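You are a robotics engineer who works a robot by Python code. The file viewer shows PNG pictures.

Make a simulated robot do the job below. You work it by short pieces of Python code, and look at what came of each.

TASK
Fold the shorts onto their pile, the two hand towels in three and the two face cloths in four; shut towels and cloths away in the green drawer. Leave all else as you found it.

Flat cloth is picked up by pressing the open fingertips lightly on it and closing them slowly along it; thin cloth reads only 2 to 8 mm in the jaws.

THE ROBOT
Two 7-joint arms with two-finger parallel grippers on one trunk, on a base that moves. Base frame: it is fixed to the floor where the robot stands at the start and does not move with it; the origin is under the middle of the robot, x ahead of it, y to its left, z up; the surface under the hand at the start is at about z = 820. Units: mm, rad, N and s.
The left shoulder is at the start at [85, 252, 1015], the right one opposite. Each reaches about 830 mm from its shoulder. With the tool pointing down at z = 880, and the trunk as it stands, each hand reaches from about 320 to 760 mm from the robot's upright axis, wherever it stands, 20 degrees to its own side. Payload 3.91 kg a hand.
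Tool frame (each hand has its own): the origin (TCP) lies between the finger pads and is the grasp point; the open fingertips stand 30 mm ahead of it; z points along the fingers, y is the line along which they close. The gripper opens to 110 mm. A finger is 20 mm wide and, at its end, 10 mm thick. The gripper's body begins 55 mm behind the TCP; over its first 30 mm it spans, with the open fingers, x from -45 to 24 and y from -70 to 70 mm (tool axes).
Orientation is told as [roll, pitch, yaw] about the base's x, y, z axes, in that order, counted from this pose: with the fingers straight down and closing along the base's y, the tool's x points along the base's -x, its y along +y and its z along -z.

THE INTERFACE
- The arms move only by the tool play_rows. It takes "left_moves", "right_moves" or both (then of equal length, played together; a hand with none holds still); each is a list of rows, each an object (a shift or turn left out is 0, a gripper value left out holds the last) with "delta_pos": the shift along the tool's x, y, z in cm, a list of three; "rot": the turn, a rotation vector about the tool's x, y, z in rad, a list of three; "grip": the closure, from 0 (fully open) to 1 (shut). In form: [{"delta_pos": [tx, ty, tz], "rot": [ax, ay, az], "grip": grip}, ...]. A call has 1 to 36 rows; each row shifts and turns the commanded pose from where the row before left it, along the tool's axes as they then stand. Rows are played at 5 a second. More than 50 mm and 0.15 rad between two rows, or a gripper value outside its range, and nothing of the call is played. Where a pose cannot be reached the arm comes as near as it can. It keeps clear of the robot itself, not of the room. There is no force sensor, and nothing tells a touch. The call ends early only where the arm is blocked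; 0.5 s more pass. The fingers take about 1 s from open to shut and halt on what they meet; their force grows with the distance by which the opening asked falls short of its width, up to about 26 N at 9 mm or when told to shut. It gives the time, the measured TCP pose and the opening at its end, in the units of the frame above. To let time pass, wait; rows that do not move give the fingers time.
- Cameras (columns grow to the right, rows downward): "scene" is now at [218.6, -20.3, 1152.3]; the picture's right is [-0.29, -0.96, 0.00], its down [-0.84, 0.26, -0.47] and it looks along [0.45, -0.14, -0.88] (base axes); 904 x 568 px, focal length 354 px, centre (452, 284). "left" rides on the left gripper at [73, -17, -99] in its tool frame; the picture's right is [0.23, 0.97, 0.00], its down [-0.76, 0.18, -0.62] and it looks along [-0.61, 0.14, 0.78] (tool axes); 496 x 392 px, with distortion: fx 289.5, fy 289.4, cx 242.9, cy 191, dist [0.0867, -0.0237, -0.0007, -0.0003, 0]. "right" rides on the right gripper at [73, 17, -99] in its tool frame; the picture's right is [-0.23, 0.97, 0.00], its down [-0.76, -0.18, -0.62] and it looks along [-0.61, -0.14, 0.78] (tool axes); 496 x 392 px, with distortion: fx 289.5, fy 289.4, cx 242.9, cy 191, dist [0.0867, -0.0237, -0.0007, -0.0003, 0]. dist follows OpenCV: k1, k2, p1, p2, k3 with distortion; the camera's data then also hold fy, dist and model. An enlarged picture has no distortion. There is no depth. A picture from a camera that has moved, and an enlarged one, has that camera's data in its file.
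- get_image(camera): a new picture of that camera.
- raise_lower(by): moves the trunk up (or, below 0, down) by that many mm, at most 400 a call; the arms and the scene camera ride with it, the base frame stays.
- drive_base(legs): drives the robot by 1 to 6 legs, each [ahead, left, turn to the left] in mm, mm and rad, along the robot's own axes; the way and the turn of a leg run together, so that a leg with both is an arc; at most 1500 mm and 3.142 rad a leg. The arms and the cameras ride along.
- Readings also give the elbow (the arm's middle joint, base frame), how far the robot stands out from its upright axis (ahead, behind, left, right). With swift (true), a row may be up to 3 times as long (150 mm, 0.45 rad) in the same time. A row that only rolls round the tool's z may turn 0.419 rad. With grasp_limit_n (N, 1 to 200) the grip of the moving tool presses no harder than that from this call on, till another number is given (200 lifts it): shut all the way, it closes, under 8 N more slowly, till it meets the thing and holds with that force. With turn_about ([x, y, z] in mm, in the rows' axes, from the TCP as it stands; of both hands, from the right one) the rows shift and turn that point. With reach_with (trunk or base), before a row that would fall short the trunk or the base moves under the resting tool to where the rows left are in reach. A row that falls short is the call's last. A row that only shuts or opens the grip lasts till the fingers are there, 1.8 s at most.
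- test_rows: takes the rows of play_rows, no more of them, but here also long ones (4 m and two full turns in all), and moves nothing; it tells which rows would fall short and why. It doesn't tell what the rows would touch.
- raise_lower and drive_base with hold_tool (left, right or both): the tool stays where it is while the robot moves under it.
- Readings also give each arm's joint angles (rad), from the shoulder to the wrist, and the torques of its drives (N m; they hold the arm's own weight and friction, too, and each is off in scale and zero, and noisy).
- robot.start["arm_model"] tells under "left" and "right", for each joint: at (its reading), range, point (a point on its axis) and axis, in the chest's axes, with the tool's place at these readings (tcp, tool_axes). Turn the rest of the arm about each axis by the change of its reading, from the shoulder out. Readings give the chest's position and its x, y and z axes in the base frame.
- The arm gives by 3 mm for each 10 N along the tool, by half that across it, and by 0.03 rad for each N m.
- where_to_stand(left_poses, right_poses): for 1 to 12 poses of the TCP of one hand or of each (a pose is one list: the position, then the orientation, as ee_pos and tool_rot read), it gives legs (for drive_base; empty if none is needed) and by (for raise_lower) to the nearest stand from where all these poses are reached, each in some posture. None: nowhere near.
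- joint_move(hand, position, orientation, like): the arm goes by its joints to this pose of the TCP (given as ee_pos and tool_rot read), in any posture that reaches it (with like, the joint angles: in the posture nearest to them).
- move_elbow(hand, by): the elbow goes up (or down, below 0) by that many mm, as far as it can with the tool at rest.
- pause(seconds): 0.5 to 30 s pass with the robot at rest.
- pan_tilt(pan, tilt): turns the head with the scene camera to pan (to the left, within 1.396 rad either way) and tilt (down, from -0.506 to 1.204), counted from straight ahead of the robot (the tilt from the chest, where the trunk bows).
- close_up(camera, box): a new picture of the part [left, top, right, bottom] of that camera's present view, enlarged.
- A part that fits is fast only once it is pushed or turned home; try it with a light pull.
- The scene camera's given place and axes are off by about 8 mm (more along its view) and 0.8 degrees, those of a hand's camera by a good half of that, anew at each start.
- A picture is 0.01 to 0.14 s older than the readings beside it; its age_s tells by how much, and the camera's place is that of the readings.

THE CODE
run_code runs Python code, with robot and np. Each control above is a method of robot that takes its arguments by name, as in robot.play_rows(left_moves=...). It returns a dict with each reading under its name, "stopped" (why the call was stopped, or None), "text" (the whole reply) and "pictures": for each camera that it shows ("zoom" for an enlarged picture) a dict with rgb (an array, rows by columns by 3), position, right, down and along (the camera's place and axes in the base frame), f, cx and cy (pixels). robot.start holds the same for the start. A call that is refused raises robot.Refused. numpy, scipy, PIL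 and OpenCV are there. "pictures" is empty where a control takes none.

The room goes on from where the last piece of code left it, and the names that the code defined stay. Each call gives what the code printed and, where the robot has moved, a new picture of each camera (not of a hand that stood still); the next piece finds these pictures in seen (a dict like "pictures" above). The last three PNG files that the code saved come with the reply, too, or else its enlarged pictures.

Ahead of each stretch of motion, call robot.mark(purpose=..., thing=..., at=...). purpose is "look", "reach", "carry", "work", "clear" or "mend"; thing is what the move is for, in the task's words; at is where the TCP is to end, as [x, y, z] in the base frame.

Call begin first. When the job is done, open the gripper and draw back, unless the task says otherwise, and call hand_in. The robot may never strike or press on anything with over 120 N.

Request:
begin()

```text
The code runs in /workdir/runs/start0.
time: 0.0
left_ee_pos: [563.3, 207.0, 930.3]
left_tool_rot: [-0.002, 0.0, 0.009]
left_finger_gap: 110.1
left_joint angles: [2.091, 0.607, -1.119, 1.587, -1.642, 1.97, -2.185]
left_joint torques: [17.32, 0.61, 7.97, 0.98, -0.15, -0.1, -0.05]
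left_elbow: [373.0, 419.8, 1002.2]
right_ee_pos: [460.3, -236.9, 954.4]
right_tool_rot: [0.002, -0.004, -0.009]
right_finger_gap: 110.1
right_joint angles: [2.096, 0.836, -1.049, 2.0, -1.426, 2.007, -1.951]
right_joint torques: [16.18, 0.62, 11.12, -0.7, 0.17, -0.17, 0.18]
right_elbow: [327.9, -481.0, 1010.0]
trunk travel left (down, up): [-275.0, 239.0]
robot x, y, heading: [-1.0, 1.9, 0.003]
stands out: [610.0, 320.0, 500.0, 560.0]
chest position: [68.3, -0.1, 1026.6]
chest axes: [[0.82, 0.0, -0.5723], [0.0, 1.0, 0.0], [0.5723, 0.0, 0.82]]
head pan, tilt: [-0.295, 1.077]
at 0 s; pictures: scene, right, left
```

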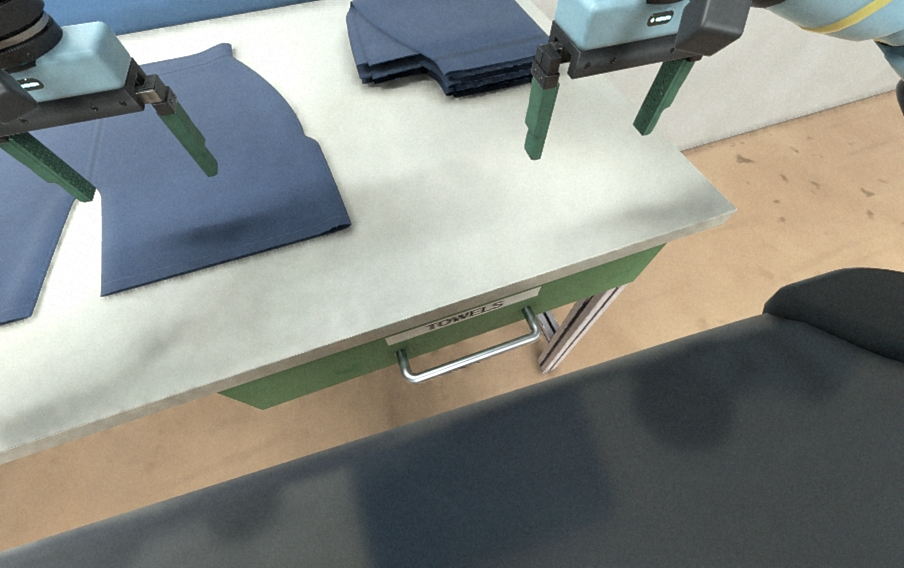

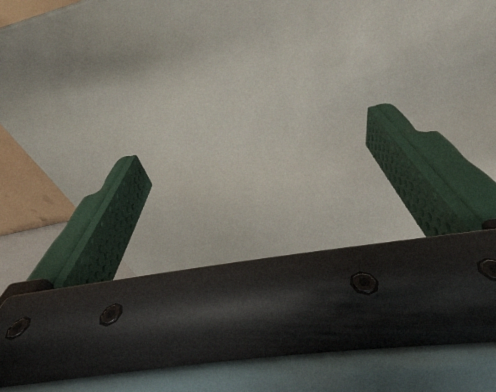

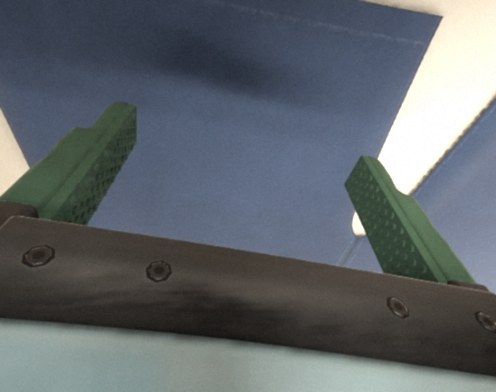

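```python
import os, json, pickle
from PIL import Image
print(robot.start.keys())
print(robot.start['arm_model'])
def save(p,name):
    Image.fromarray(p['rgb']).save(name)
robot.mark(purpose="look", thing="table with shorts, towels and cloths", at=[563,207,930])
r=robot.pan_tilt(pan=0.45,tilt=0.75)
print(r['text'])
print(r['pictures'].keys())
```

```text
dict_keys(['stopped', 'text', 'time', 'left_ee_pos', 'left_tool_rot', 'left_finger_gap', 'left_joint angles', 'left_joint torques', 'left_elbow', 'right_ee_pos', 'right_tool_rot', 'right_finger_gap', 'right_joint angles', 'right_joint torques', 'right_elbow', 'trunk travel left (down, up)', 'robot x, y, heading', 'stands out', 'chest position', 'chest axes', 'head pan, tilt', 'pictures', 'arm_model'])
{'left': {'at': [2.09056, 0.60825, -1.11876, 1.5865, -1.6427, 1.97117, -2.18585], 'range': [[-1.15192, 2.96706], [-0.40143, 2.56563], [-2.56563, 2.56563], [0.03491, 2.51327], [-2.86234, 2.86234], [-2.00713, 2.00713], [-3.00197, 3.00197]], 'point': [[20.0, 182.0, 0.0], [20.0, 252.0, 0.0], [91.1, 309.0, 40.7], [263.9, 420.0, 154.7], [306.8, 363.4, 228.9], [352.4, 207.3, 360.1], [383.8, 207.2, 315.0]], 'axis': [[0.0, -1.0, 0.0], [-0.4966, 0.0, 0.868], [-0.7123, -0.5714, -0.4076], [0.6634, -0.3585, -0.6568], [-0.2179, 0.7471, -0.6279], [0.6664, 0.584, 0.4636], [-0.5717, 0.0011, 0.8204]], 'slides': [False, False, False, False, False, False, False], 'tcp': [461.0, 207.1, 204.2], 'tool_axes': [[-0.8204, -0.0085, -0.5717], [-0.0063, 1.0, -0.0058], [0.5717, -0.0011, -0.8204]]}, 'right': {'at': [2.09562, 0.83601, -1.04912, 1.99997, -1.42628, 2.00765, -1.95145], 'range': [[-1.15192, 2.96706], [-0.40143, 2.56563], [-2.56563, 2.56563], [0.03491, 2.51327], [-2.86234, 2.86234], [-2.00713, 2.00713], [-3.00197, 3.00197]], 'point': [[20.0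, -182.0, 0.0], [20.0, -252.0, 0.0], [77.9, -326.1, 33.5], [222.3, -481.5, 134.4], [245.7, -412.2, 206.6], [253.6, -237.3, 320.6], [285.2, -237.2, 275.6]], 'axis': [[0.0, -1.0, 0.0], [0.5011, 0.0, -0.8654], [0.5802, -0.742, 0.3359], [-0.7544, -0.3341, 0.565], [0.0378, 0.8373, 0.5455], [-0.7571, 0.3803, -0.5312], [0.575, 0.0018, -0.8182]], 'slides': [False, False, False, False, False, False, False], 'tcp': [362.8, -236.9, 165.1], 'tool_axes': [[-0.8181, 0.0094, -0.5749], [0.0067, 1.0, 0.0069], [0.575, 0.0018, -0.8182]]}}
time: 1.5
left_ee_pos: [563.3, 207.0, 930.3]
left_tool_rot: [-0.002, 0.0, 0.009]
left_finger_gap: 110.1
left_joint angles: [2.091, 0.607, -1.119, 1.587, -1.642, 1.97, -2.185]
left_joint torques: [18.04, 0.32, 7.65, 1.51, -0.13, -0.09, -0.05]
left_elbow: [373.0, 419.8, 1002.2]
right_ee_pos: [460.3, -236.9, 954.4]
right_tool_rot: [0.002, -0.004, -0.009]
right_finger_gap: 110.1
right_joint angles: [2.096, 0.836, -1.049, 2.0, -1.426, 2.007, -1.951]
right_joint torques: [16.39, 0.83, 10.92, -0.15, 0.04, -0.14, 0.19]
right_elbow: [327.9, -481.0, 1010.0]
trunk travel left (down, up): [-275.0, 239.0]
robot x, y, heading: [-1.0, 1.9, 0.003]
stands out: [610.0, 320.0, 500.0, 560.0]
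chest position: [68.3, -0.1, 1026.6]
chest axes: [[0.82, 0.0, -0.5723], [0.0, 1.0, 0.0], [0.5723, 0.0, 0.82]]
head pan, tilt: [0.452, 0.752]
dict_keys([])
at 2 s; pictures: scene
```

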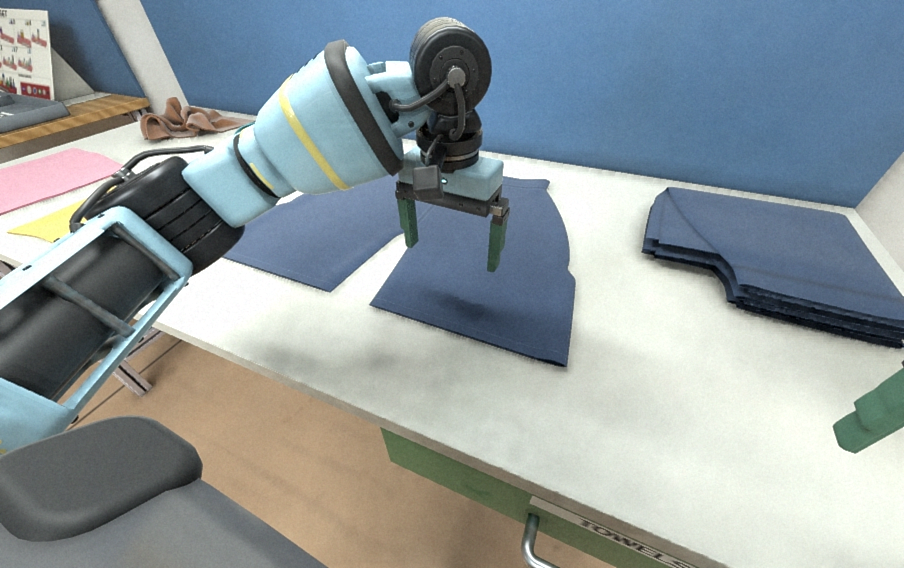

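```python
P={}
P['s0']=robot.start['pictures']['scene']
P['s1']=seen['scene']
print({k:v for k,v in P['s1'].items() if k!='rgb'})
z=robot.close_up(camera='scene',box=[604,150,904,370]); P['z1']=z['pictures']['zoom']; save(P['z1'],'z1.png')
r=robot.pan_tilt(pan=1.1,tilt=0.6)
P['s2']=robot.get_image(camera='scene')['pictures']['scene']
```

```text
{'position': array([ 233.3,   39.4, 1178.5]), 'right': array([ 0.436 , -0.8999,  0.    ]), 'down': array([-0.6147, -0.2978, -0.7304]), 'along': array([ 0.6573,  0.3185, -0.683 ]), 'f': 354.4, 'cx': 452.0, 'cy': 284.0, 'age_s': 0.023}
at 3 s; pictures: scene, z1.png
```

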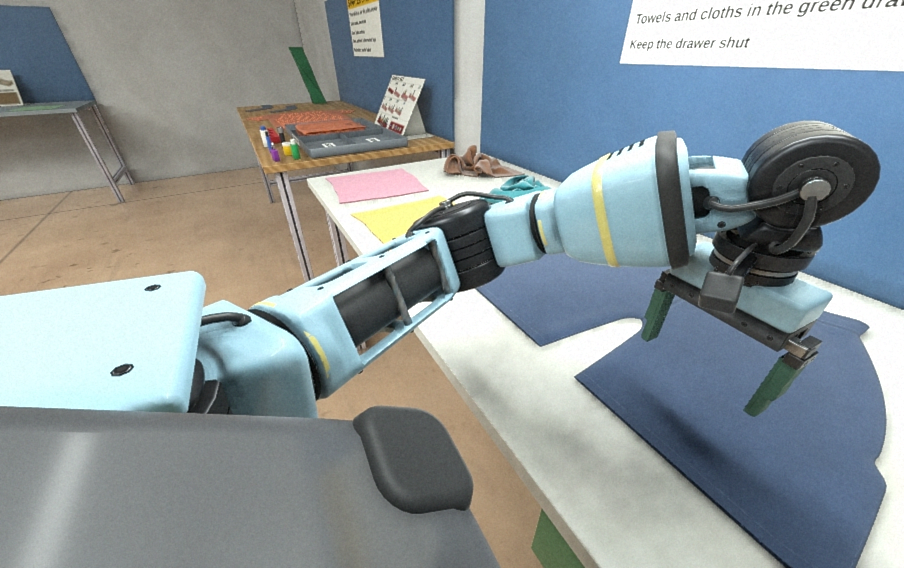

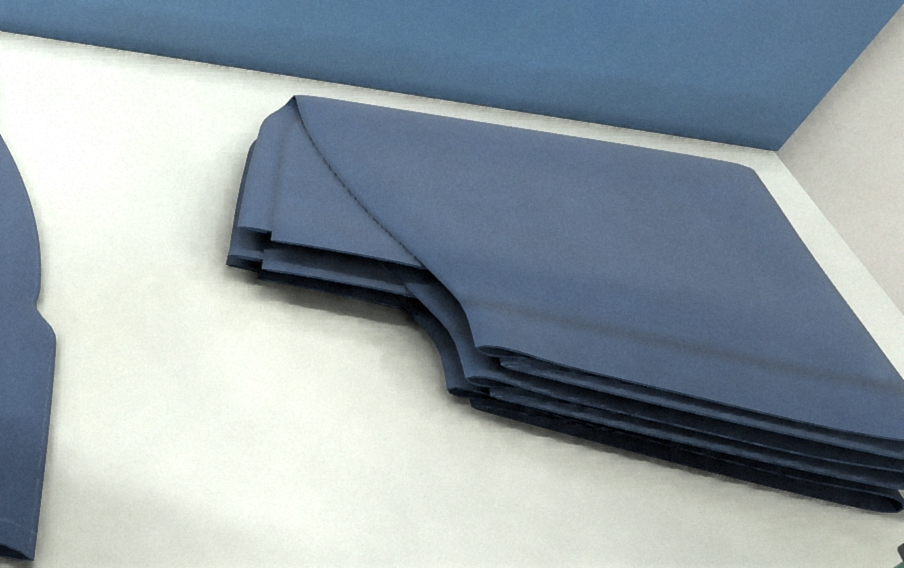

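```python
z=robot.close_up(camera='scene',box=[290,120,580,290]); P['z2']=z['pictures']['zoom']; save(P['z2'],'z2.png')
r=robot.pan_tilt(pan=0.45,tilt=0.1)
P['s3']=robot.get_image(camera='scene')['pictures']['scene']
```

```text
at 4 s; pictures: scene, z2.png
```

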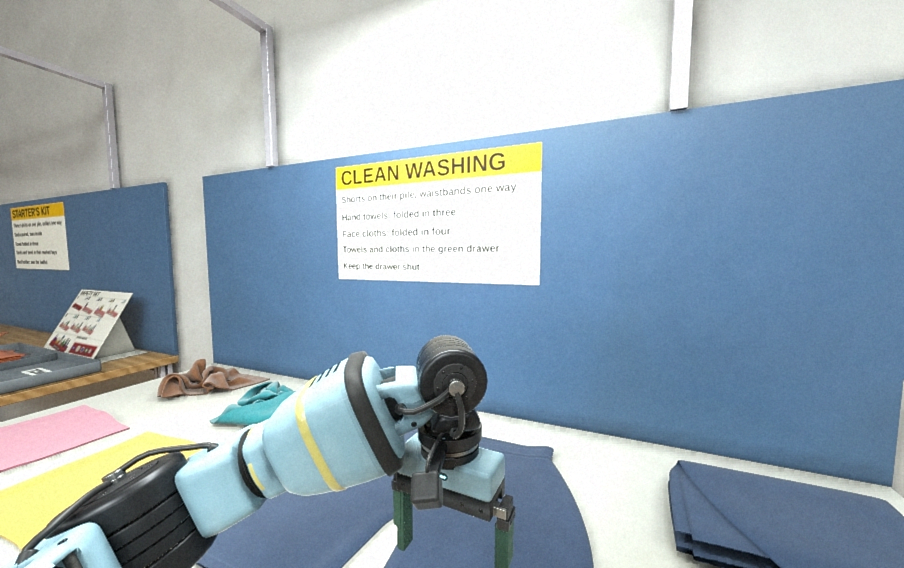

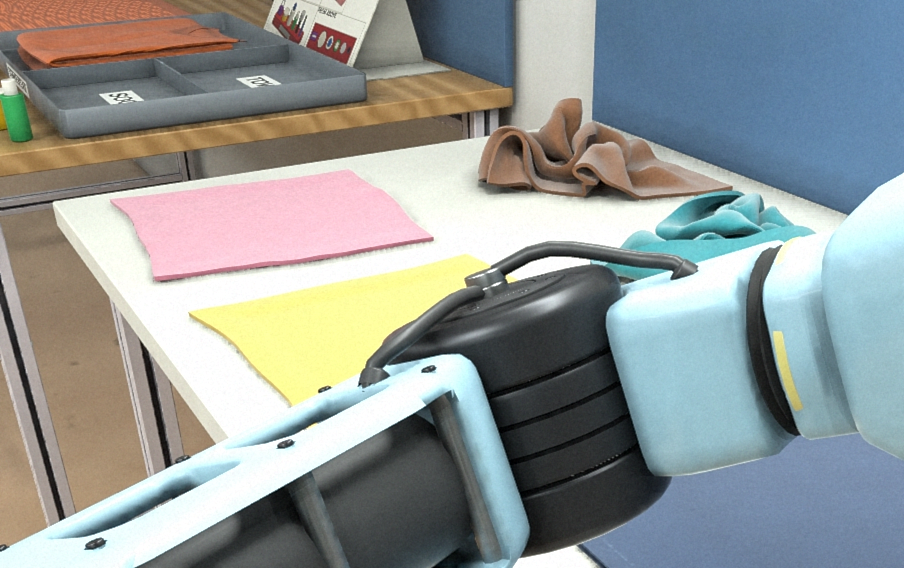

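```python
import cv2
from scipy.spatial.transform import Rotation as Rot
def ray(p,u,v):
    if 'dist' in p and p.get('dist') is not None and np.any(np.array(p['dist'])!=0):
        K=np.array([[p['f'],0,p['cx']],[0,p.get('fy',p['f']),p['cy']],[0,0,1]])
        xy=cv2.undistortPoints(np.array([[[u,v]]],float),K,np.array(p['dist'],float))[0,0]
    else:
        xy=[(u-p['cx'])/p['f'],(v-p['cy'])/p['f']]
    d=np.array(p['along'])+xy[0]*np.array(p['right'])+xy[1]*np.array(p['down'])
    return np.array(p['position'],float),d/np.linalg.norm(d)
def hit(p,u,v,z=820):
    o,d=ray(p,u,v); return o+d*(z-o[2])/d[2]
def proj(p,X):
    X=np.asarray(X,float); D=X-np.array(p['position'])
    zc=D@np.array(p['along']); x=D@np.array(p['right'])/zc; y=D@np.array(p['down'])/zc
    if 'dist' in p and p.get('dist') is not None:
        k1,k2,p1,p2,k3=p['dist']; r2=x*x+y*y
        rad=1+k1*r2+k2*r2**2+k3*r2**3
        xd=x*rad+2*p1*x*y+p2*(r2+2*x*x); yd=y*rad+p1*(r2+2*y*y)+2*p2*x*y
        bad=r2>2.5
        x=np.where(bad,1e3,xd); y=np.where(bad,1e3,yd)
    u=p['cx']+p['f']*x; v=p['cy']+p.get('fy',p['f'])*y
    u=np.where(zc>0,u,-1e4); v=np.where(zc>0,v,-1e4)
    return u,v
def top(p,xr,yr,z=820,s=1.0,name=None,grid=50,marks=()):
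    # picture: up=+x, left=+y
    xs=np.arange(xr[1],xr[0],-1/s); ys=np.arange(yr[1],yr[0],-1/s)
    Y,X=np.meshgrid(ys,xs)
    u,v=proj(p,np.stack([X,Y,np.full_like(X,z)],-1))
    im=cv2.remap(np.ascontiguousarray(p['rgb']),u.astype(np.float32),v.astype(np.float32),cv2.INTER_CUBIC)
    if grid:
        ov=im.copy()
        for gx in range(int(np.ceil(xr[0]/grid))*grid,int(xr[1])+1,grid):
            r=int(round((xr[1]-gx)*s)); cv2.line(ov,(0,r),(im.shape[1],r),(255,0,0),1)
        for gy in range(int(np.ceil(yr[0]/grid))*grid,int(yr[1])+1,grid):
            c=int(round((yr[1]-gy)*s)); cv2.line(ov,(c,0),(c,im.shape[0]),(255,0,0),1)
        im=cv2.addWeighted(ov,0.3,im,0.7,0)
        for gx in range(int(np.ceil(xr[0]/grid))*grid,int(xr[1])+1,grid):
            r=int(round((xr[1]-gx)*s)); cv2.putText(im,str(gx),(2,r-2),cv2.FONT_HERSHEY_SIMPLEX,0.4,(255,0,0),1)
        for gy in range(int(np.ceil(yr[0]/grid))*grid,int(yr[1])+1,grid):
            c=int(round((yr[1]-gy)*s)); cv2.putText(im,str(gy),(c+2,12),cv2.FONT_HERSHEY_SIMPLEX,0.4,(255,0,0),1)
    for m in marks:
        cv2.circle(im,(int(round((yr[1]-m[1])*s)),int(round((xr[1]-m[0])*s))),4,(0,255,0),1)
    if name: Image.fromarray(im).save(name)
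    return im
top(P['s1'],(300,1050),(-450,750),name='t1.png')
top(P['s0'],(300,1050),(-450,750),name='t0.png')
top(P['s2'],(250,1050),(300,1800),s=0.8,name='t2.png')
print(seen['scene'].keys(), robot.start['pictures']['left'].keys())
```

```text
dict_keys(['position', 'right', 'down', 'along', 'f', 'cx', 'cy', 'age_s', 'rgb']) dict_keys(['position', 'right', 'down', 'along', 'f', 'cx', 'cy', 'fy', 'dist', 'model', 'age_s', 'rgb'])
at 4 s; pictures: t1.png, t0.png, t2.png
```

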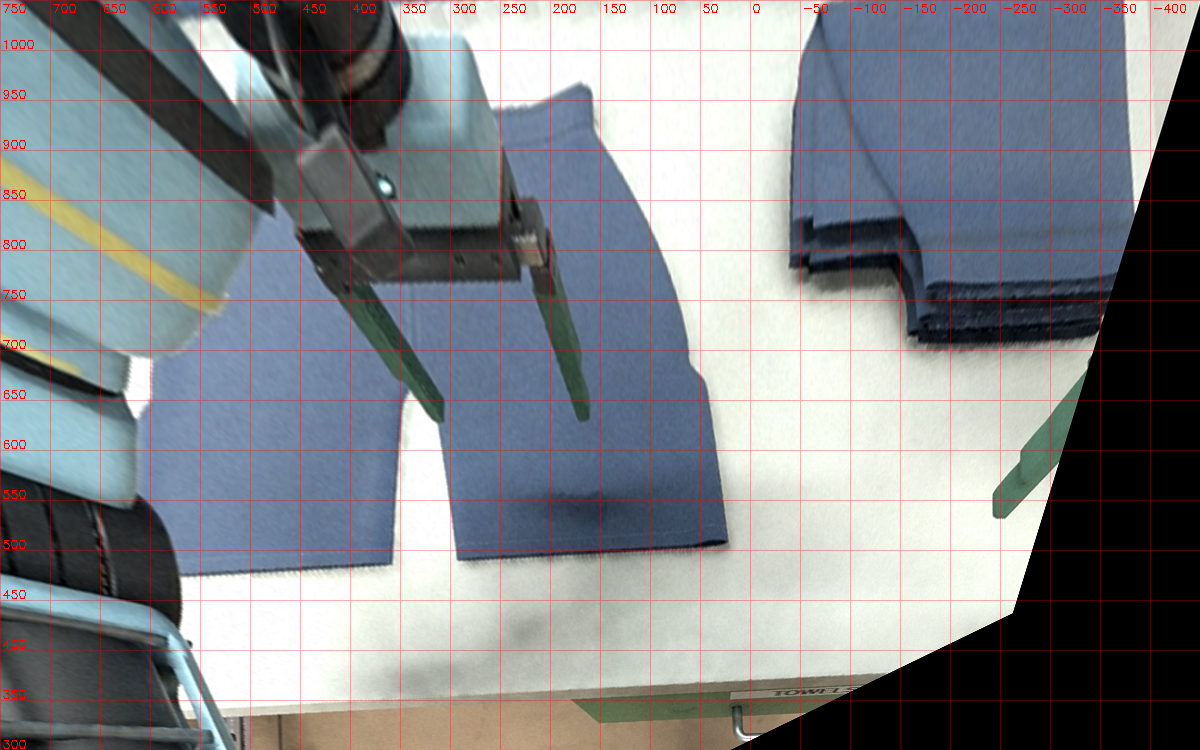

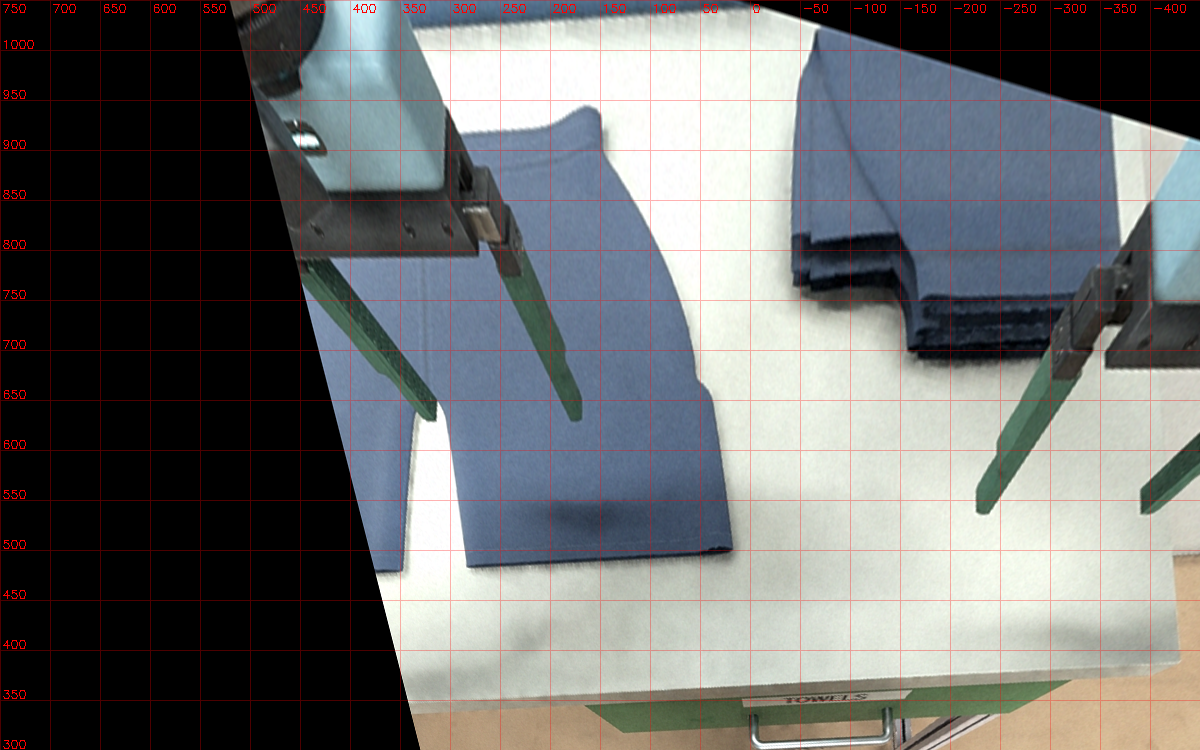

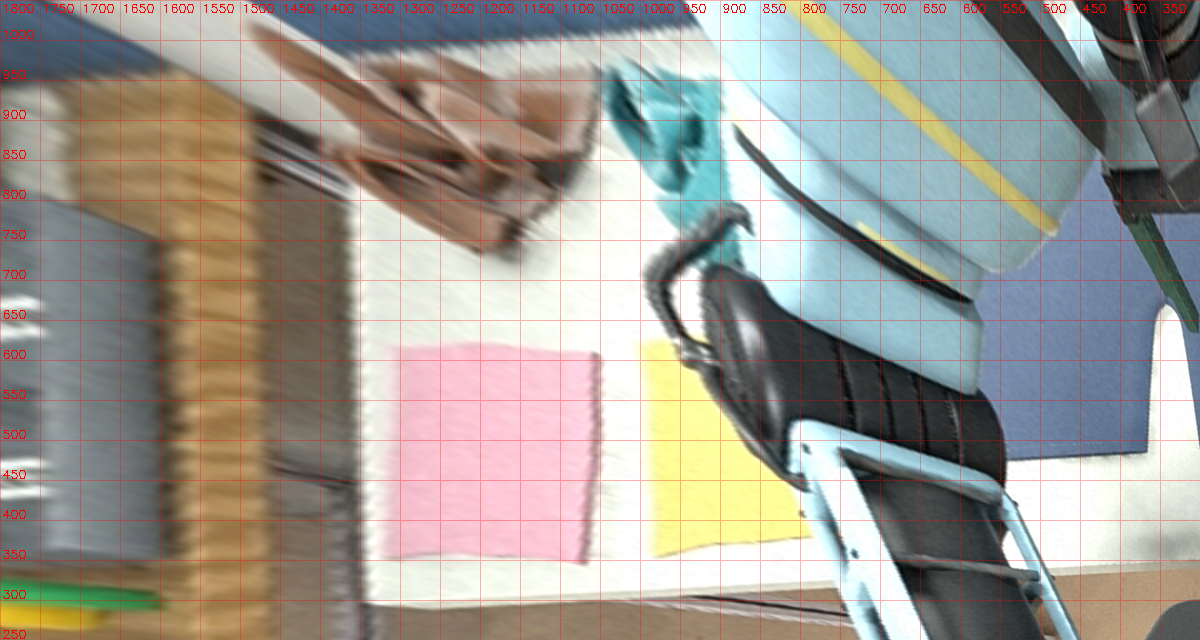

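```python
import time
print([m for m in dir(robot) if not m.startswith('_')])
for x in (700,800,900,950,1000,1100):
    for pitch in (0,-0.5,-0.8):
        try:
            r=robot.where_to_stand(left_poses=[[x,250,850,0,pitch,0]])
            print(x,pitch,{k:v for k,v in r.items() if k not in('pictures',)})
        except Exception as e: print(x,pitch,e)
```

```text
['Refused', 'start']
700 0 {'stopped': None, 'text': 'legs: [[150.0, 0.0, 0.0]]\nby: 0.0', 'legs': [[150.0, 0.0, 0.0]], 'by': 0.0}
700 -0.5 {'stopped': None, 'text': 'legs: []\nby: -100.0', 'legs': [], 'by': -100.0}
700 -0.8 {'stopped': None, 'text': 'legs: []\nby: 0.0', 'legs': [], 'by': 0.0}
800 0 {'stopped': None, 'text': 'legs: [[225.0, 0.0, 0.0]]\nby: 0.0', 'legs': [[225.0, 0.0, 0.0]], 'by': 0.0}
800 -0.5 {'stopped': None, 'text': 'legs: [[150.0, 0.0, 0.0]]\nby: 0.0', 'legs': [[150.0, 0.0, 0.0]], 'by': 0.0}
800 -0.8 {'stopped': None, 'text': 'legs: [[75.0, 0.0, 0.0]]\nby: 0.0', 'legs': [[75.0, 0.0, 0.0]], 'by': 0.0}
900 0 {'stopped': None, 'text': 'legs: [[225.0, 0.0, 0.0], [0.0, 0.0, -0.262]]\nby: 0.0', 'legs': [[225.0, 0.0, 0.0], [0.0, 0.0, -0.262]], 'by': 0.0}
900 -0.5 {'stopped': None, 'text': 'legs: [[225.0, 0.0, 0.0]]\nby: 0.0', 'legs': [[225.0, 0.0, 0.0]], 'by': 0.0}
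900 -0.8 {'stopped': None, 'text': 'legs: [[150.0, 0.0, 0.0]]\nby: -100.0', 'legs': [[150.0, 0.0, 0.0]], 'by': -100.0}
950 0 {'stopped': None, 'text': 'legs: [[225.0, 75.0, 0.0], [0.0, 0.0, -0.524]]\nby: 100.0', 'legs': [[225.0, 75.0, 0.0], [0.0, 0.0, -0.524]], 'by': 100.0}
950 -0.5 {'stopped': None, 'text': 'legs: [[225.0, 0.0, 0.0], [0.0, 0.0, -0.262]]\nby: 0.0', 'legs': [[225.0, 0.0, 0.0], [0.0, 0.0, -0.262]], 'by': 0.0}
950 -0.8 {'stopped': None, 'text': 'legs: [[225.0, 0.0, 0.0]]\nby: 0.0', 'legs': [[225.0, 0.0, 0.0]], 'by': 0.0}
1000 0 {'stopped': None, 'text': 'legs: [[225.0, 75.0, 0.0], [0.0, 0.0, -0.524]]\nby: 100.0', 'legs': [[225.0, 75.0, 0.0], [0.0, 0.0, -0.524]], 'by': 100.0}
1000 -0.5 {'stopped': None, 'text': 'legs: [[225.0, 0.0, 0.0], [0.0, 0.0, -0.524]]\nby: 100.0', 'legs': [[225.0, 0.0, 0.0], [0.0, 0.0, -0.524]], 'by': 100.0}
1000 -0.8 {'stopped': None, 'text': 'legs: [[225.0, 0.0, 0.0], [0.0, 0.0, -0.262]]\nby: 0.0', 'legs': [[225.0, 0.0, 0.0], [0.0, 0.0, -0.262]], 'by': 0.0}
1100 0 {'stopped': None, 'text': 'legs: None\nby: None', 'legs': None, 'by': None}
1100 -0.5 {'stopped': None, 'text': 'legs: [[225.0, 75.0, 0.0], [0.0, 0.0, -0.524]]\nby: 100.0', 'legs': [[225.0, 75.0, 0.0], [0.0, 0.0, -0.524]], 'by': 100.0}
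1100 -0.8 {'stopped': None, 'text': 'legs: [[225.0, 75.0, 0.0], [0.0, 0.0, -0.524]]\nby: 100.0', 'legs': [[225.0, 75.0, 0.0], [0.0, 0.0, -0.524]], 'by': 100.0}
at 4 s; pictures: scene
```

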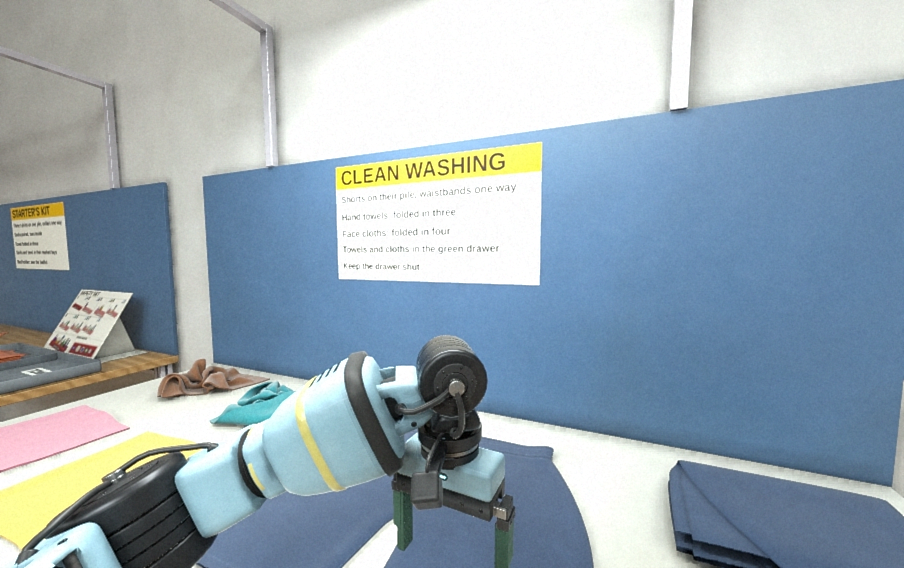

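```python
AM=robot.start['arm_model']
R0=np.diag([-1.,1.,-1.])
def rpy2R(rpy): return Rot.from_euler('xyz',rpy).as_matrix()@R0
def R2rpy(R): return Rot.from_matrix(R@R0.T).as_euler('xyz')
def rv(v): return Rot.from_rotvec(v).as_matrix()
def _rod(a,t):
    K=np.array([[0,-a[2],a[1]],[a[2],0,-a[0]],[-a[1],a[0],0]]); return np.eye(3)+np.sin(t)*K+(1-np.cos(t))*K@K
MD={}
for h in AM:
    m=AM[h]; ax=np.array(m['axis']); ax/=np.linalg.norm(ax,axis=1)[:,None]
    MD[h]=dict(at=np.array(m['at']),ax=ax,pt=np.array(m['point']),tcp=np.array(m['tcp']),T=np.array(m['tool_axes']).T,rng=np.array(m['range']))
def fk(h,q):
    m=MD[h]; R=np.eye(3); t=np.zeros(3); A=[];Pp=[]
    for i in range(7):
        A.append(R@m['ax'][i]); Pp.append(R@m['pt'][i]+t)
        Ri=_rod(m['ax'][i],q[i]-m['at'][i]); t=R@(m['pt'][i]-Ri@m['pt'][i])+t; R=R@Ri
    return R@m['tcp']+t,R@m['T'],np.array(A),np.array(Pp)
st=robot.start
Cp=np.array(st['chest position']); CR=np.array(st['chest axes']).T
for h in('left','right'):
    p,R,A,Pp=fk(h,np.array(st[h+'_joint angles'])); print(Cp+CR@p,R2rpy(CR@R),Cp+CR@Pp[3],Cp+CR@Pp[5])
def ik(h,p,R,q0,it=60):
    m=MD[h]; q=np.array(q0,float); lo,hi=m['rng'][:,0]+0.02,m['rng'][:,1]-0.02
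    for k in range(it):
        pp,RR,A,Pp=fk(h,q)
        e=np.r_[(p-pp)/300,Rot.from_matrix(R@RR.T).as_rotvec()]
        if np.linalg.norm(e)<1e-3: break
        J=np.vstack([np.cross(A,pp-Pp).T/300,A.T])
        W=np.ones(7)
        for _ in range(3):
            Jw=J*W; dq=W*(Jw.T@np.linalg.solve(Jw@Jw.T+0.002*np.eye(6),e))
            bad=((q<=lo+1e-6)&(dq<0))|((q>=hi-1e-6)&(dq>0))
            if not bad.any(): break
            W[bad]=0
        dq*=min(1,0.4/np.abs(dq).max())
        q=np.clip(q+dq,lo,hi)
    pp,RR,A,Pp=fk(h,q)
    return q,np.linalg.norm(p-pp)+300*np.linalg.norm(Rot.from_matrix(R@RR.T).as_rotvec()),Pp
def chest(stand,dz=0):
    Rz=rv([0,0,stand[2]]); return np.array([stand[0],stand[1],dz])+Rz@np.array([69.3,-2,1026.6]),Rz@CR
def reach(h,stand,poses,dz=0,q0=None):
    c,Rc=chest(stand,dz); q=MD[h]['at'] if q0 is None else q0; out=[]
    for p,R in poses:
        q,e,Pp=ik(h,Rc.T@(np.array(p,float)-c),Rc.T@R,q); out.append((round(e,1),np.round(q,2).tolist(),np.round(c+Rc@Pp[3]).tolist()))
    return out
def TR(yaw=0,lean=0,ldir=0):
    # tool down, closing line turned by yaw from base y; fingers leaned by 'lean' toward horizontal direction ldir
    return rv(lean*np.array([np.sin(ldir),-np.cos(ldir),0]))@rv([0,0,yaw])@R0
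print(TR(0,0.5,0)[:,2])
for y in (330,600,900):
    r=robot.where_to_stand(left_poses=[[930,y+250,850,0,-0.5,0]],right_poses=[[930,y-250,850,0,-0.5,0]]); print(y,r['text'])
r=robot.where_to_stand(right_poses=[[915,165,850,0,-0.4,0],[905,335,1020,0,-0.4,0],[895,505,860,0,-0.4,0]],left_poses=[[520,40,850,0,0,0],[505,325,1100,0,0,0],[490,610,860,0,0,0]]); print(r['text'])
r=robot.where_to_stand(left_poses=[[915,165,850,0,-0.4,0],[905,335,1020,0,-0.4,0],[895,505,860,0,-0.4,0]],right_poses=[[520,40,850,0,0,0],[505,325,1100,0,0,0],[490,610,860,0,0,0]]); print(r['text'])
```

```text
[563.09721865 206.06994981 930.37131215] [-2.28486104e-03  9.50047138e-05  7.34855958e-03] [ 373.44852838  419.53662759 1002.52568997] [ 563.14561963  206.48975126 1120.36080316]
[ 460.30753621 -236.85823403  954.52845486] [ 0.00260258 -0.00370672 -0.00972665] [ 327.50643948 -481.59878054 1009.68101011] [ 459.66279136 -237.4045355  1144.5329566 ]
[ 0.47942554  0.         -0.87758256]
330 legs: [[300.0, 150.0, 0.0]]
by: 100.0
600 legs: [[300.0, 450.0, 0.0]]
by: 100.0
900 legs: [[225.0, 900.0, 0.0]]
by: 0.0
legs: None
by: None
legs: None
by: None
at 4 s; pictures: scene
```

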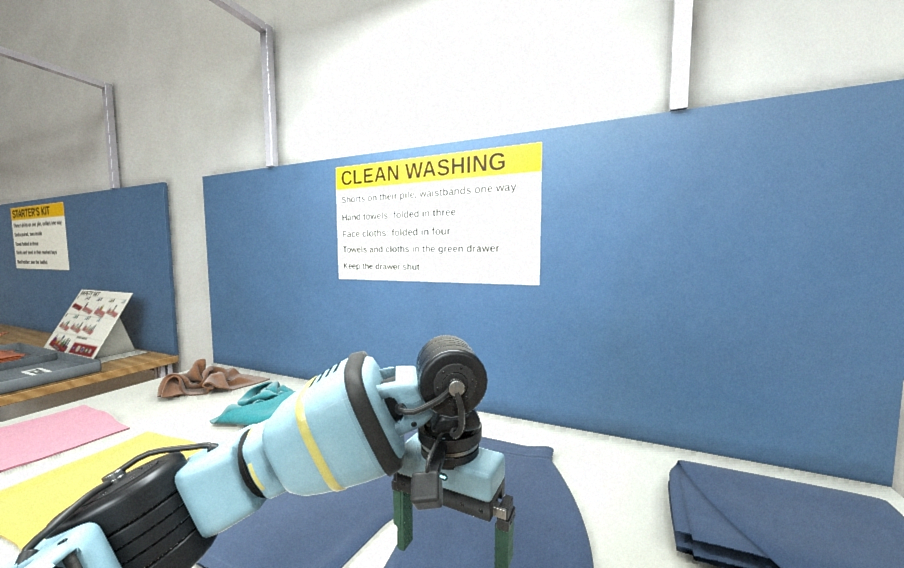

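```python
robot.mark(purpose="reach", thing="shorts", at=[563,207,1030])
r=robot.raise_lower(by=100)
print(r['text'])
r=robot.pan_tilt(pan=0.2,tilt=0.85)
print(r['chest position'],r['chest axes'])
P['s4']=robot.get_image(camera='scene')['pictures']['scene']
print({k:v for k,v in P['s4'].items() if k!='rgb'})
top(P['s4'],(300,1100),(-450,750),name='t1.png');
```

```text
time: 6.1
left_ee_pos: [563.3, 207.1, 1028.6]
left_tool_rot: [-0.002, 0.002, 0.009]
left_finger_gap: 110.1
left_joint angles: [2.012, 0.581, -1.143, 1.508, -1.653, 1.957, -2.232]
left_joint torques: [18.59, 1.18, 8.15, 1.1, -0.04, 0.05, -0.02]
left_elbow: [362.0, 412.1, 1105.1]
right_ee_pos: [460.8, -236.5, 1053.7]
right_tool_rot: [0.002, -0.004, -0.009]
right_finger_gap: 110.1
right_joint angles: [2.012, 0.813, -1.07, 1.934, -1.447, 2.007, -1.995]
right_joint torques: [17.46, 0.29, 11.4, -0.8, 0.19, 0.01, 0.25]
right_elbow: [316.9, -475.9, 1110.0]
trunk travel left (down, up): [-375.0, 139.0]
robot x, y, heading: [-1.0, 1.9, 0.003]
stands out: [620.0, 300.0, 490.0, 550.0]
chest position: [51.7, -0.0, 1120.9]
chest axes: [[0.8752, 0.0, -0.4838], [0.0, 1.0, 0.0], [0.4838, 0.0, 0.8752]]
head pan, tilt: [0.45, 0.101]
[51.5, -0.0, 1120.9] [[0.8753, 0.0, -0.4837], [0.0, 1.0, 0.0], [0.4837, 0.0, 0.8753]]
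{'position': array([ 207.3,   17. , 1272.4]), 'right': array([ 0.1994, -0.9799,  0.    ]), 'down': array([-0.7348, -0.1495, -0.6616]), 'along': array([ 0.6483,  0.1319, -0.7499]), 'f': 354.4, 'cx': 452.0, 'cy': 284.0, 'age_s': 0.029}
at 8 s; pictures: scene, right, left, t1.png
```

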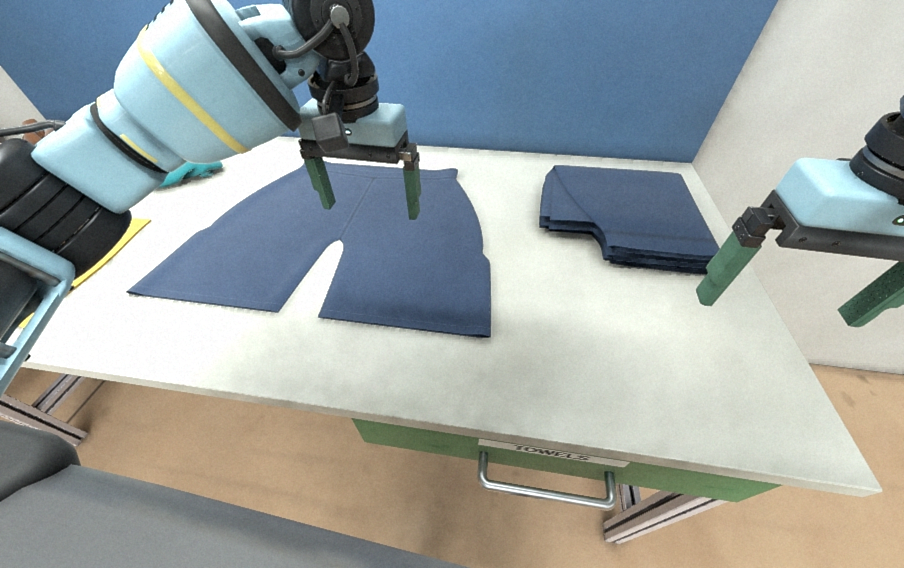

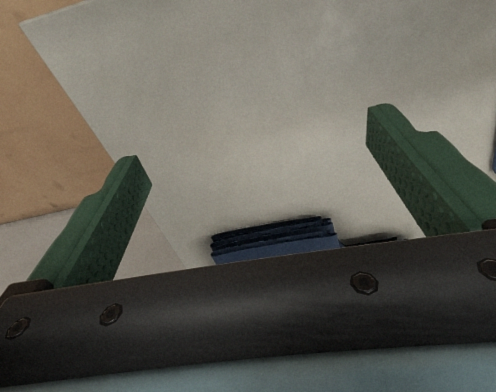

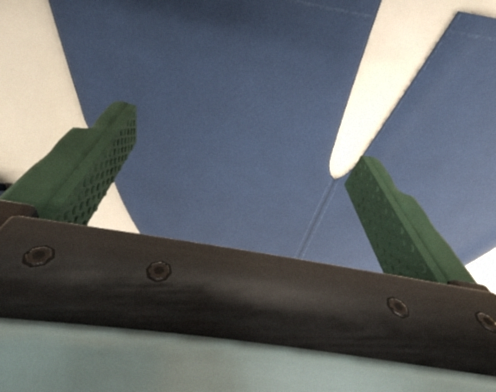

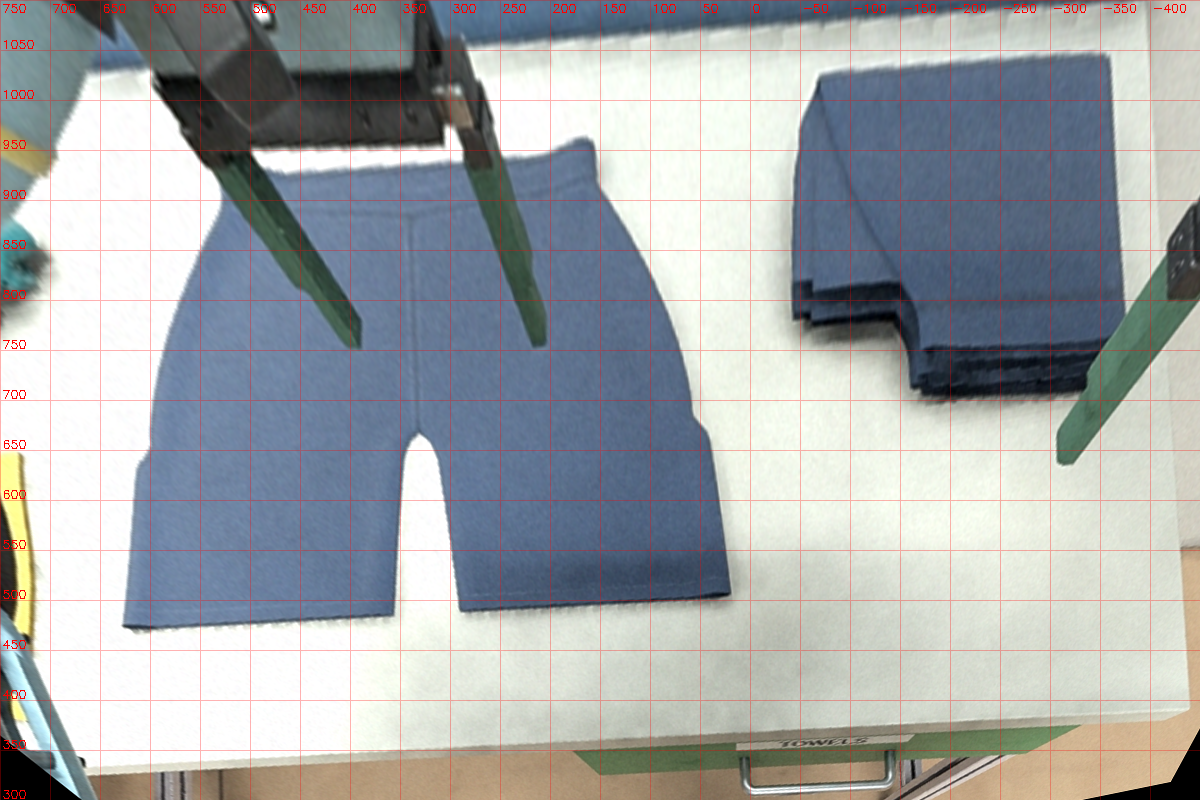

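```python
def zoom(box,name=None,cam='scene'):
    p=robot.close_up(camera=cam,box=[float(b) for b in box])['pictures']['zoom']
    if name: save(p,name)
    return p
P['z3']=zoom([340,130,520,243],'z1.png')
P['z4']=zoom([300,230,520,368],'z2.png')
P['z5']=zoom([520,150,740,288],'z3.png')
```

```text
at 8 s; pictures: z1.png, z2.png, z3.png
```

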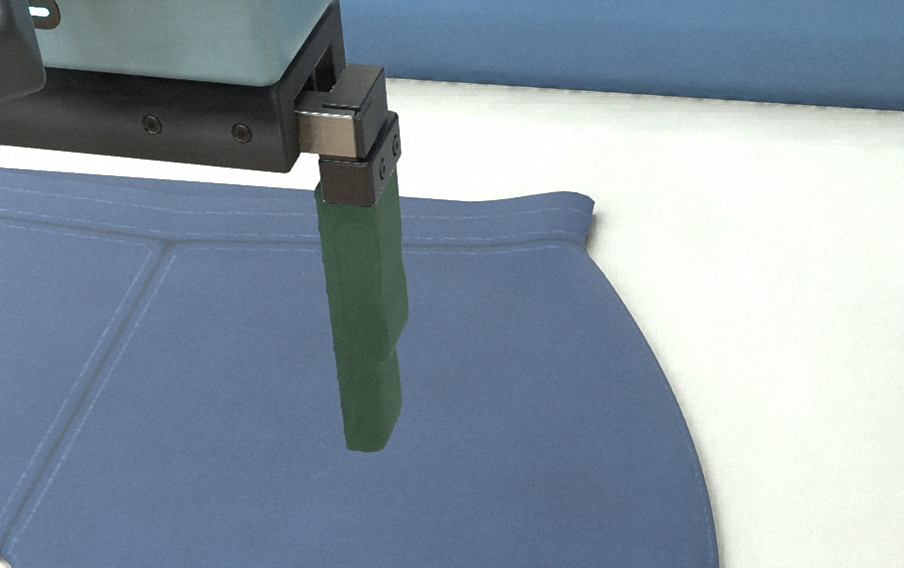

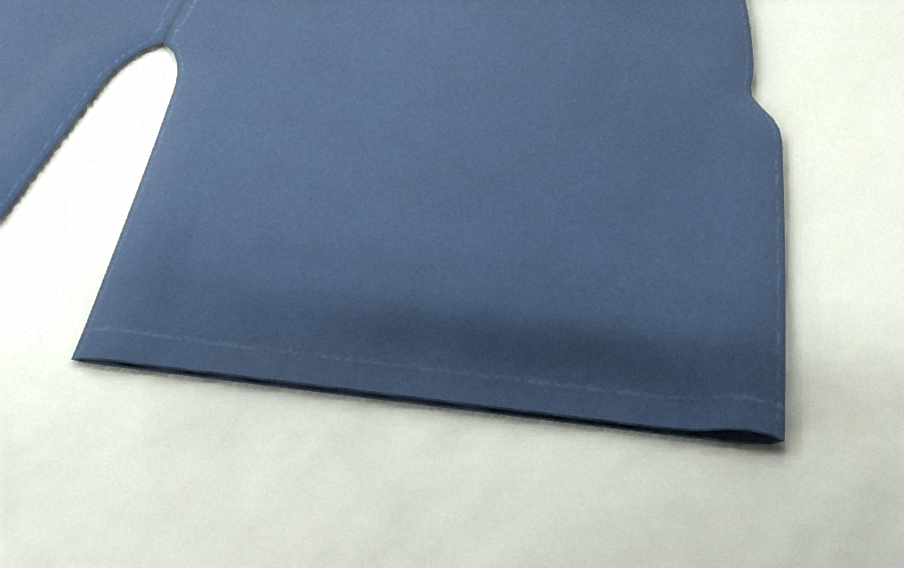

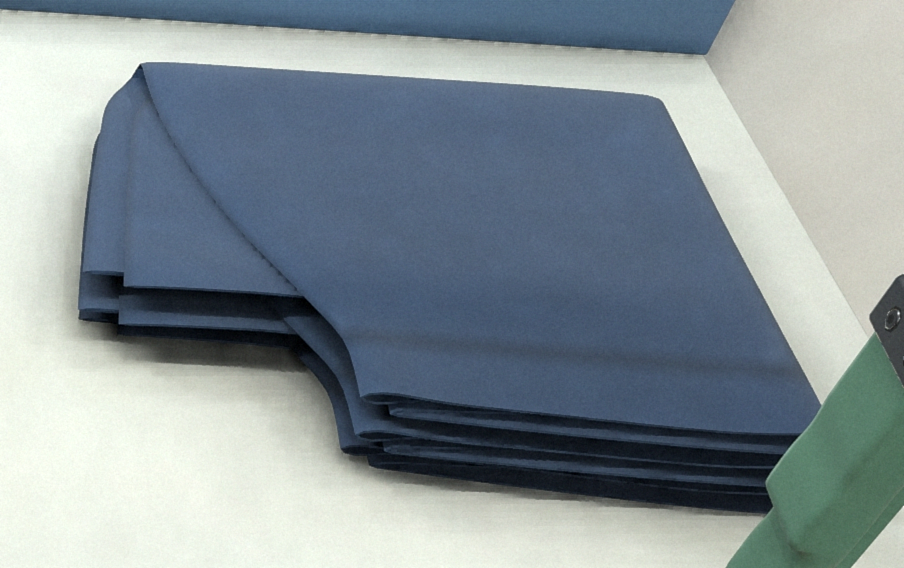

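```python
S=r
def pose(h,s=None):
    s=s or S
    return np.array(s[h+'_ee_pos'],float),rpy2R(s[h+'_tool_rot'])
def tips(h,s=None):
    s=s or S; p,R=pose(h,s); g=s[h+'_finger_gap']/2; out=[]
    for sg in(-1,1):
        out.append([p+R@np.array([a,sg*(g+b),30]) for a,b in((-10,0),(10,0),(10,10),(-10,10))])
    return np.array(out)
def draw_tips(p,hs=('left','right'),s=None):
    im=p['rgb'].copy()
    for h in hs:
        for t in tips(h,s):
            u,v=proj(p,t); cv2.polylines(im,[np.round(np.c_[u,v]).astype(np.int32)],True,(255,0,0),1)
    return im
P['z6']=zoom([300,160,440,248]); P['z7']=zoom([680,240,904,380])
Image.fromarray(draw_tips(P['z6'])).save('a.png'); Image.fromarray(draw_tips(P['z7'])).save('b.png')
P['l1']=seen['left'] if 'left' in seen else robot.get_image(camera='left')['pictures']['left']
P['r1']=robot.get_image(camera='right')['pictures']['right']
Image.fromarray(np.hstack([draw_tips(P['l1'],['left']),draw_tips(P['r1'],['right'])])).resize((1488,588)).save('c.png')
```

```text
at 8 s; pictures: a.png, b.png, c.png
```

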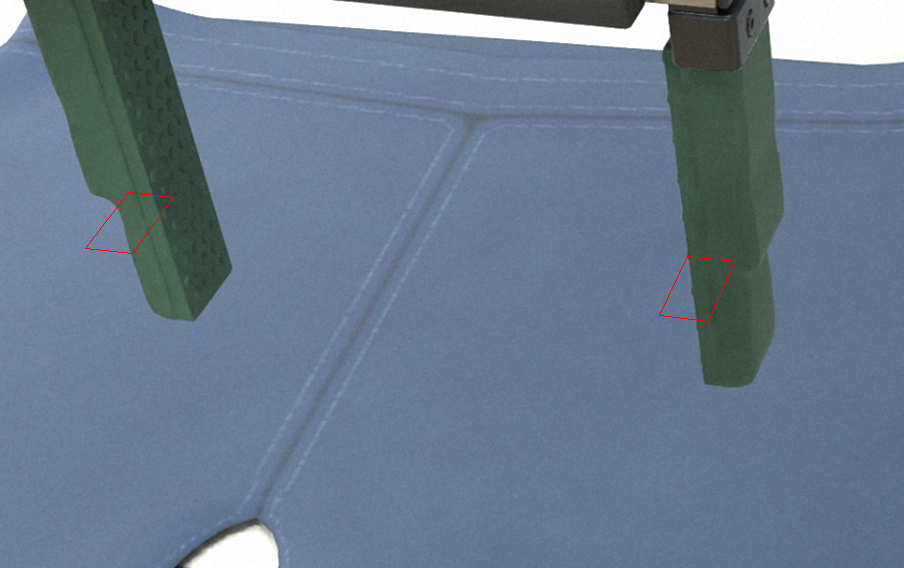

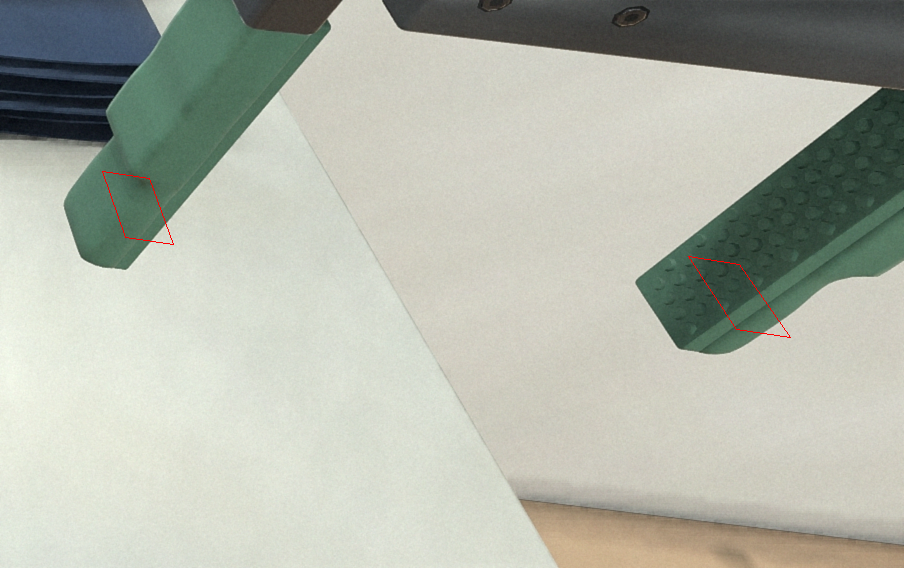

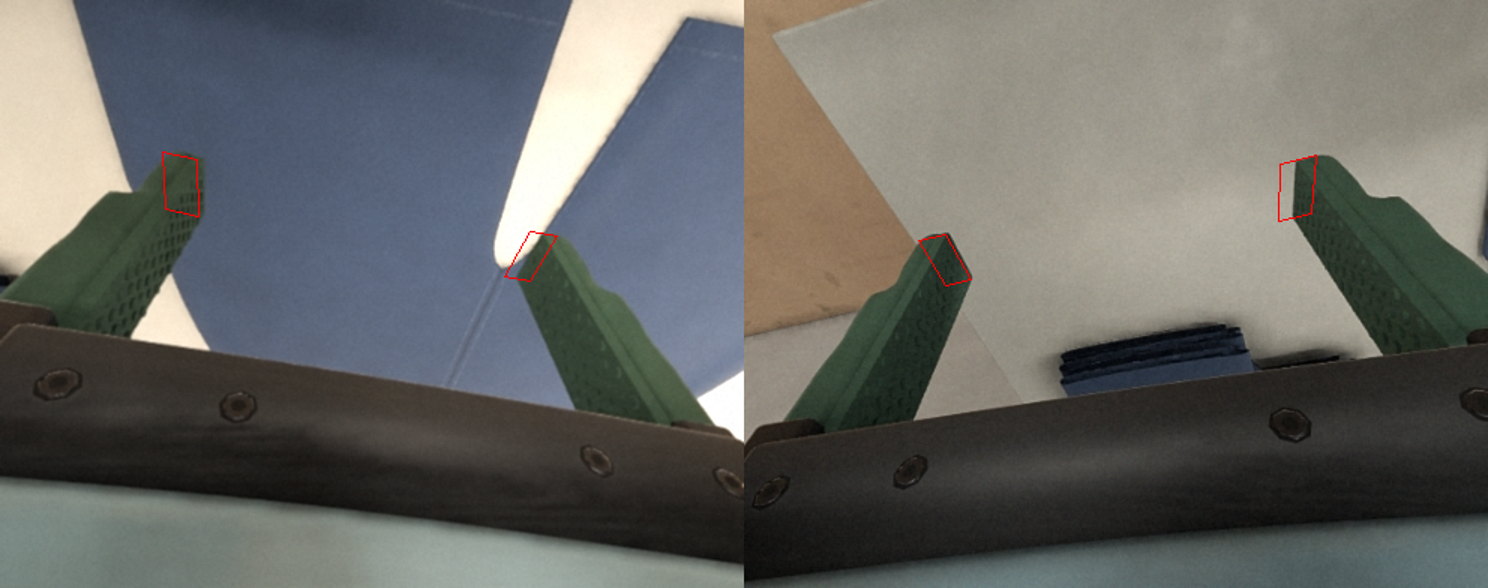

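```python
def crops(items,name,half=20,k=6,cols=5):
    tiles=[]
    for p,u,v in items:
        u=int(u);v=int(v)
        im=cv2.copyMakeBorder(p['rgb'],half,half,half,half,cv2.BORDER_CONSTANT)[v:v+2*half,u:u+2*half]
        t=cv2.resize(im,None,fx=k,fy=k,interpolation=cv2.INTER_CUBIC)
        c=half*k
        cv2.line(t,(c-4,c),(c+4,c),(255,0,0),1);cv2.line(t,(c,c-4),(c,c+4),(255,0,0),1)
        cv2.putText(t,f'{u},{v}',(3,14),cv2.FONT_HERSHEY_SIMPLEX,0.5,(255,0,0),1)
        tiles.append(t)
    while len(tiles)%cols: tiles.append(np.zeros_like(tiles[0]))
    Image.fromarray(np.vstack([np.hstack(tiles[i:i+cols]) for i in range(0,len(tiles),cols)])).save(name)
P['l0']=robot.start['pictures']['left']
crops([(P['s0'],211,176),(P['s0'],88,201),(P['s0'],538,159),(P['s0'],641,135),(P['s1'],410,247),
       (P['s1'],488,270),(P['s1'],848,451),(P['s0'],101,295),(P['s0'],352,226),(P['s0'],31,319),
       (P['s0'],736,210),(P['s1'],370,304),(P['s1'],567,366),(P['s1'],332,290),(P['s2'],575,377),
       (P['s2'],540,346),(P['s2'],634,319),(P['s4'],882,490),(P['l0'],442,16),(P['l1'],458,12)],'a.png')
```

```text
at 8 s; pictures: a.png
```

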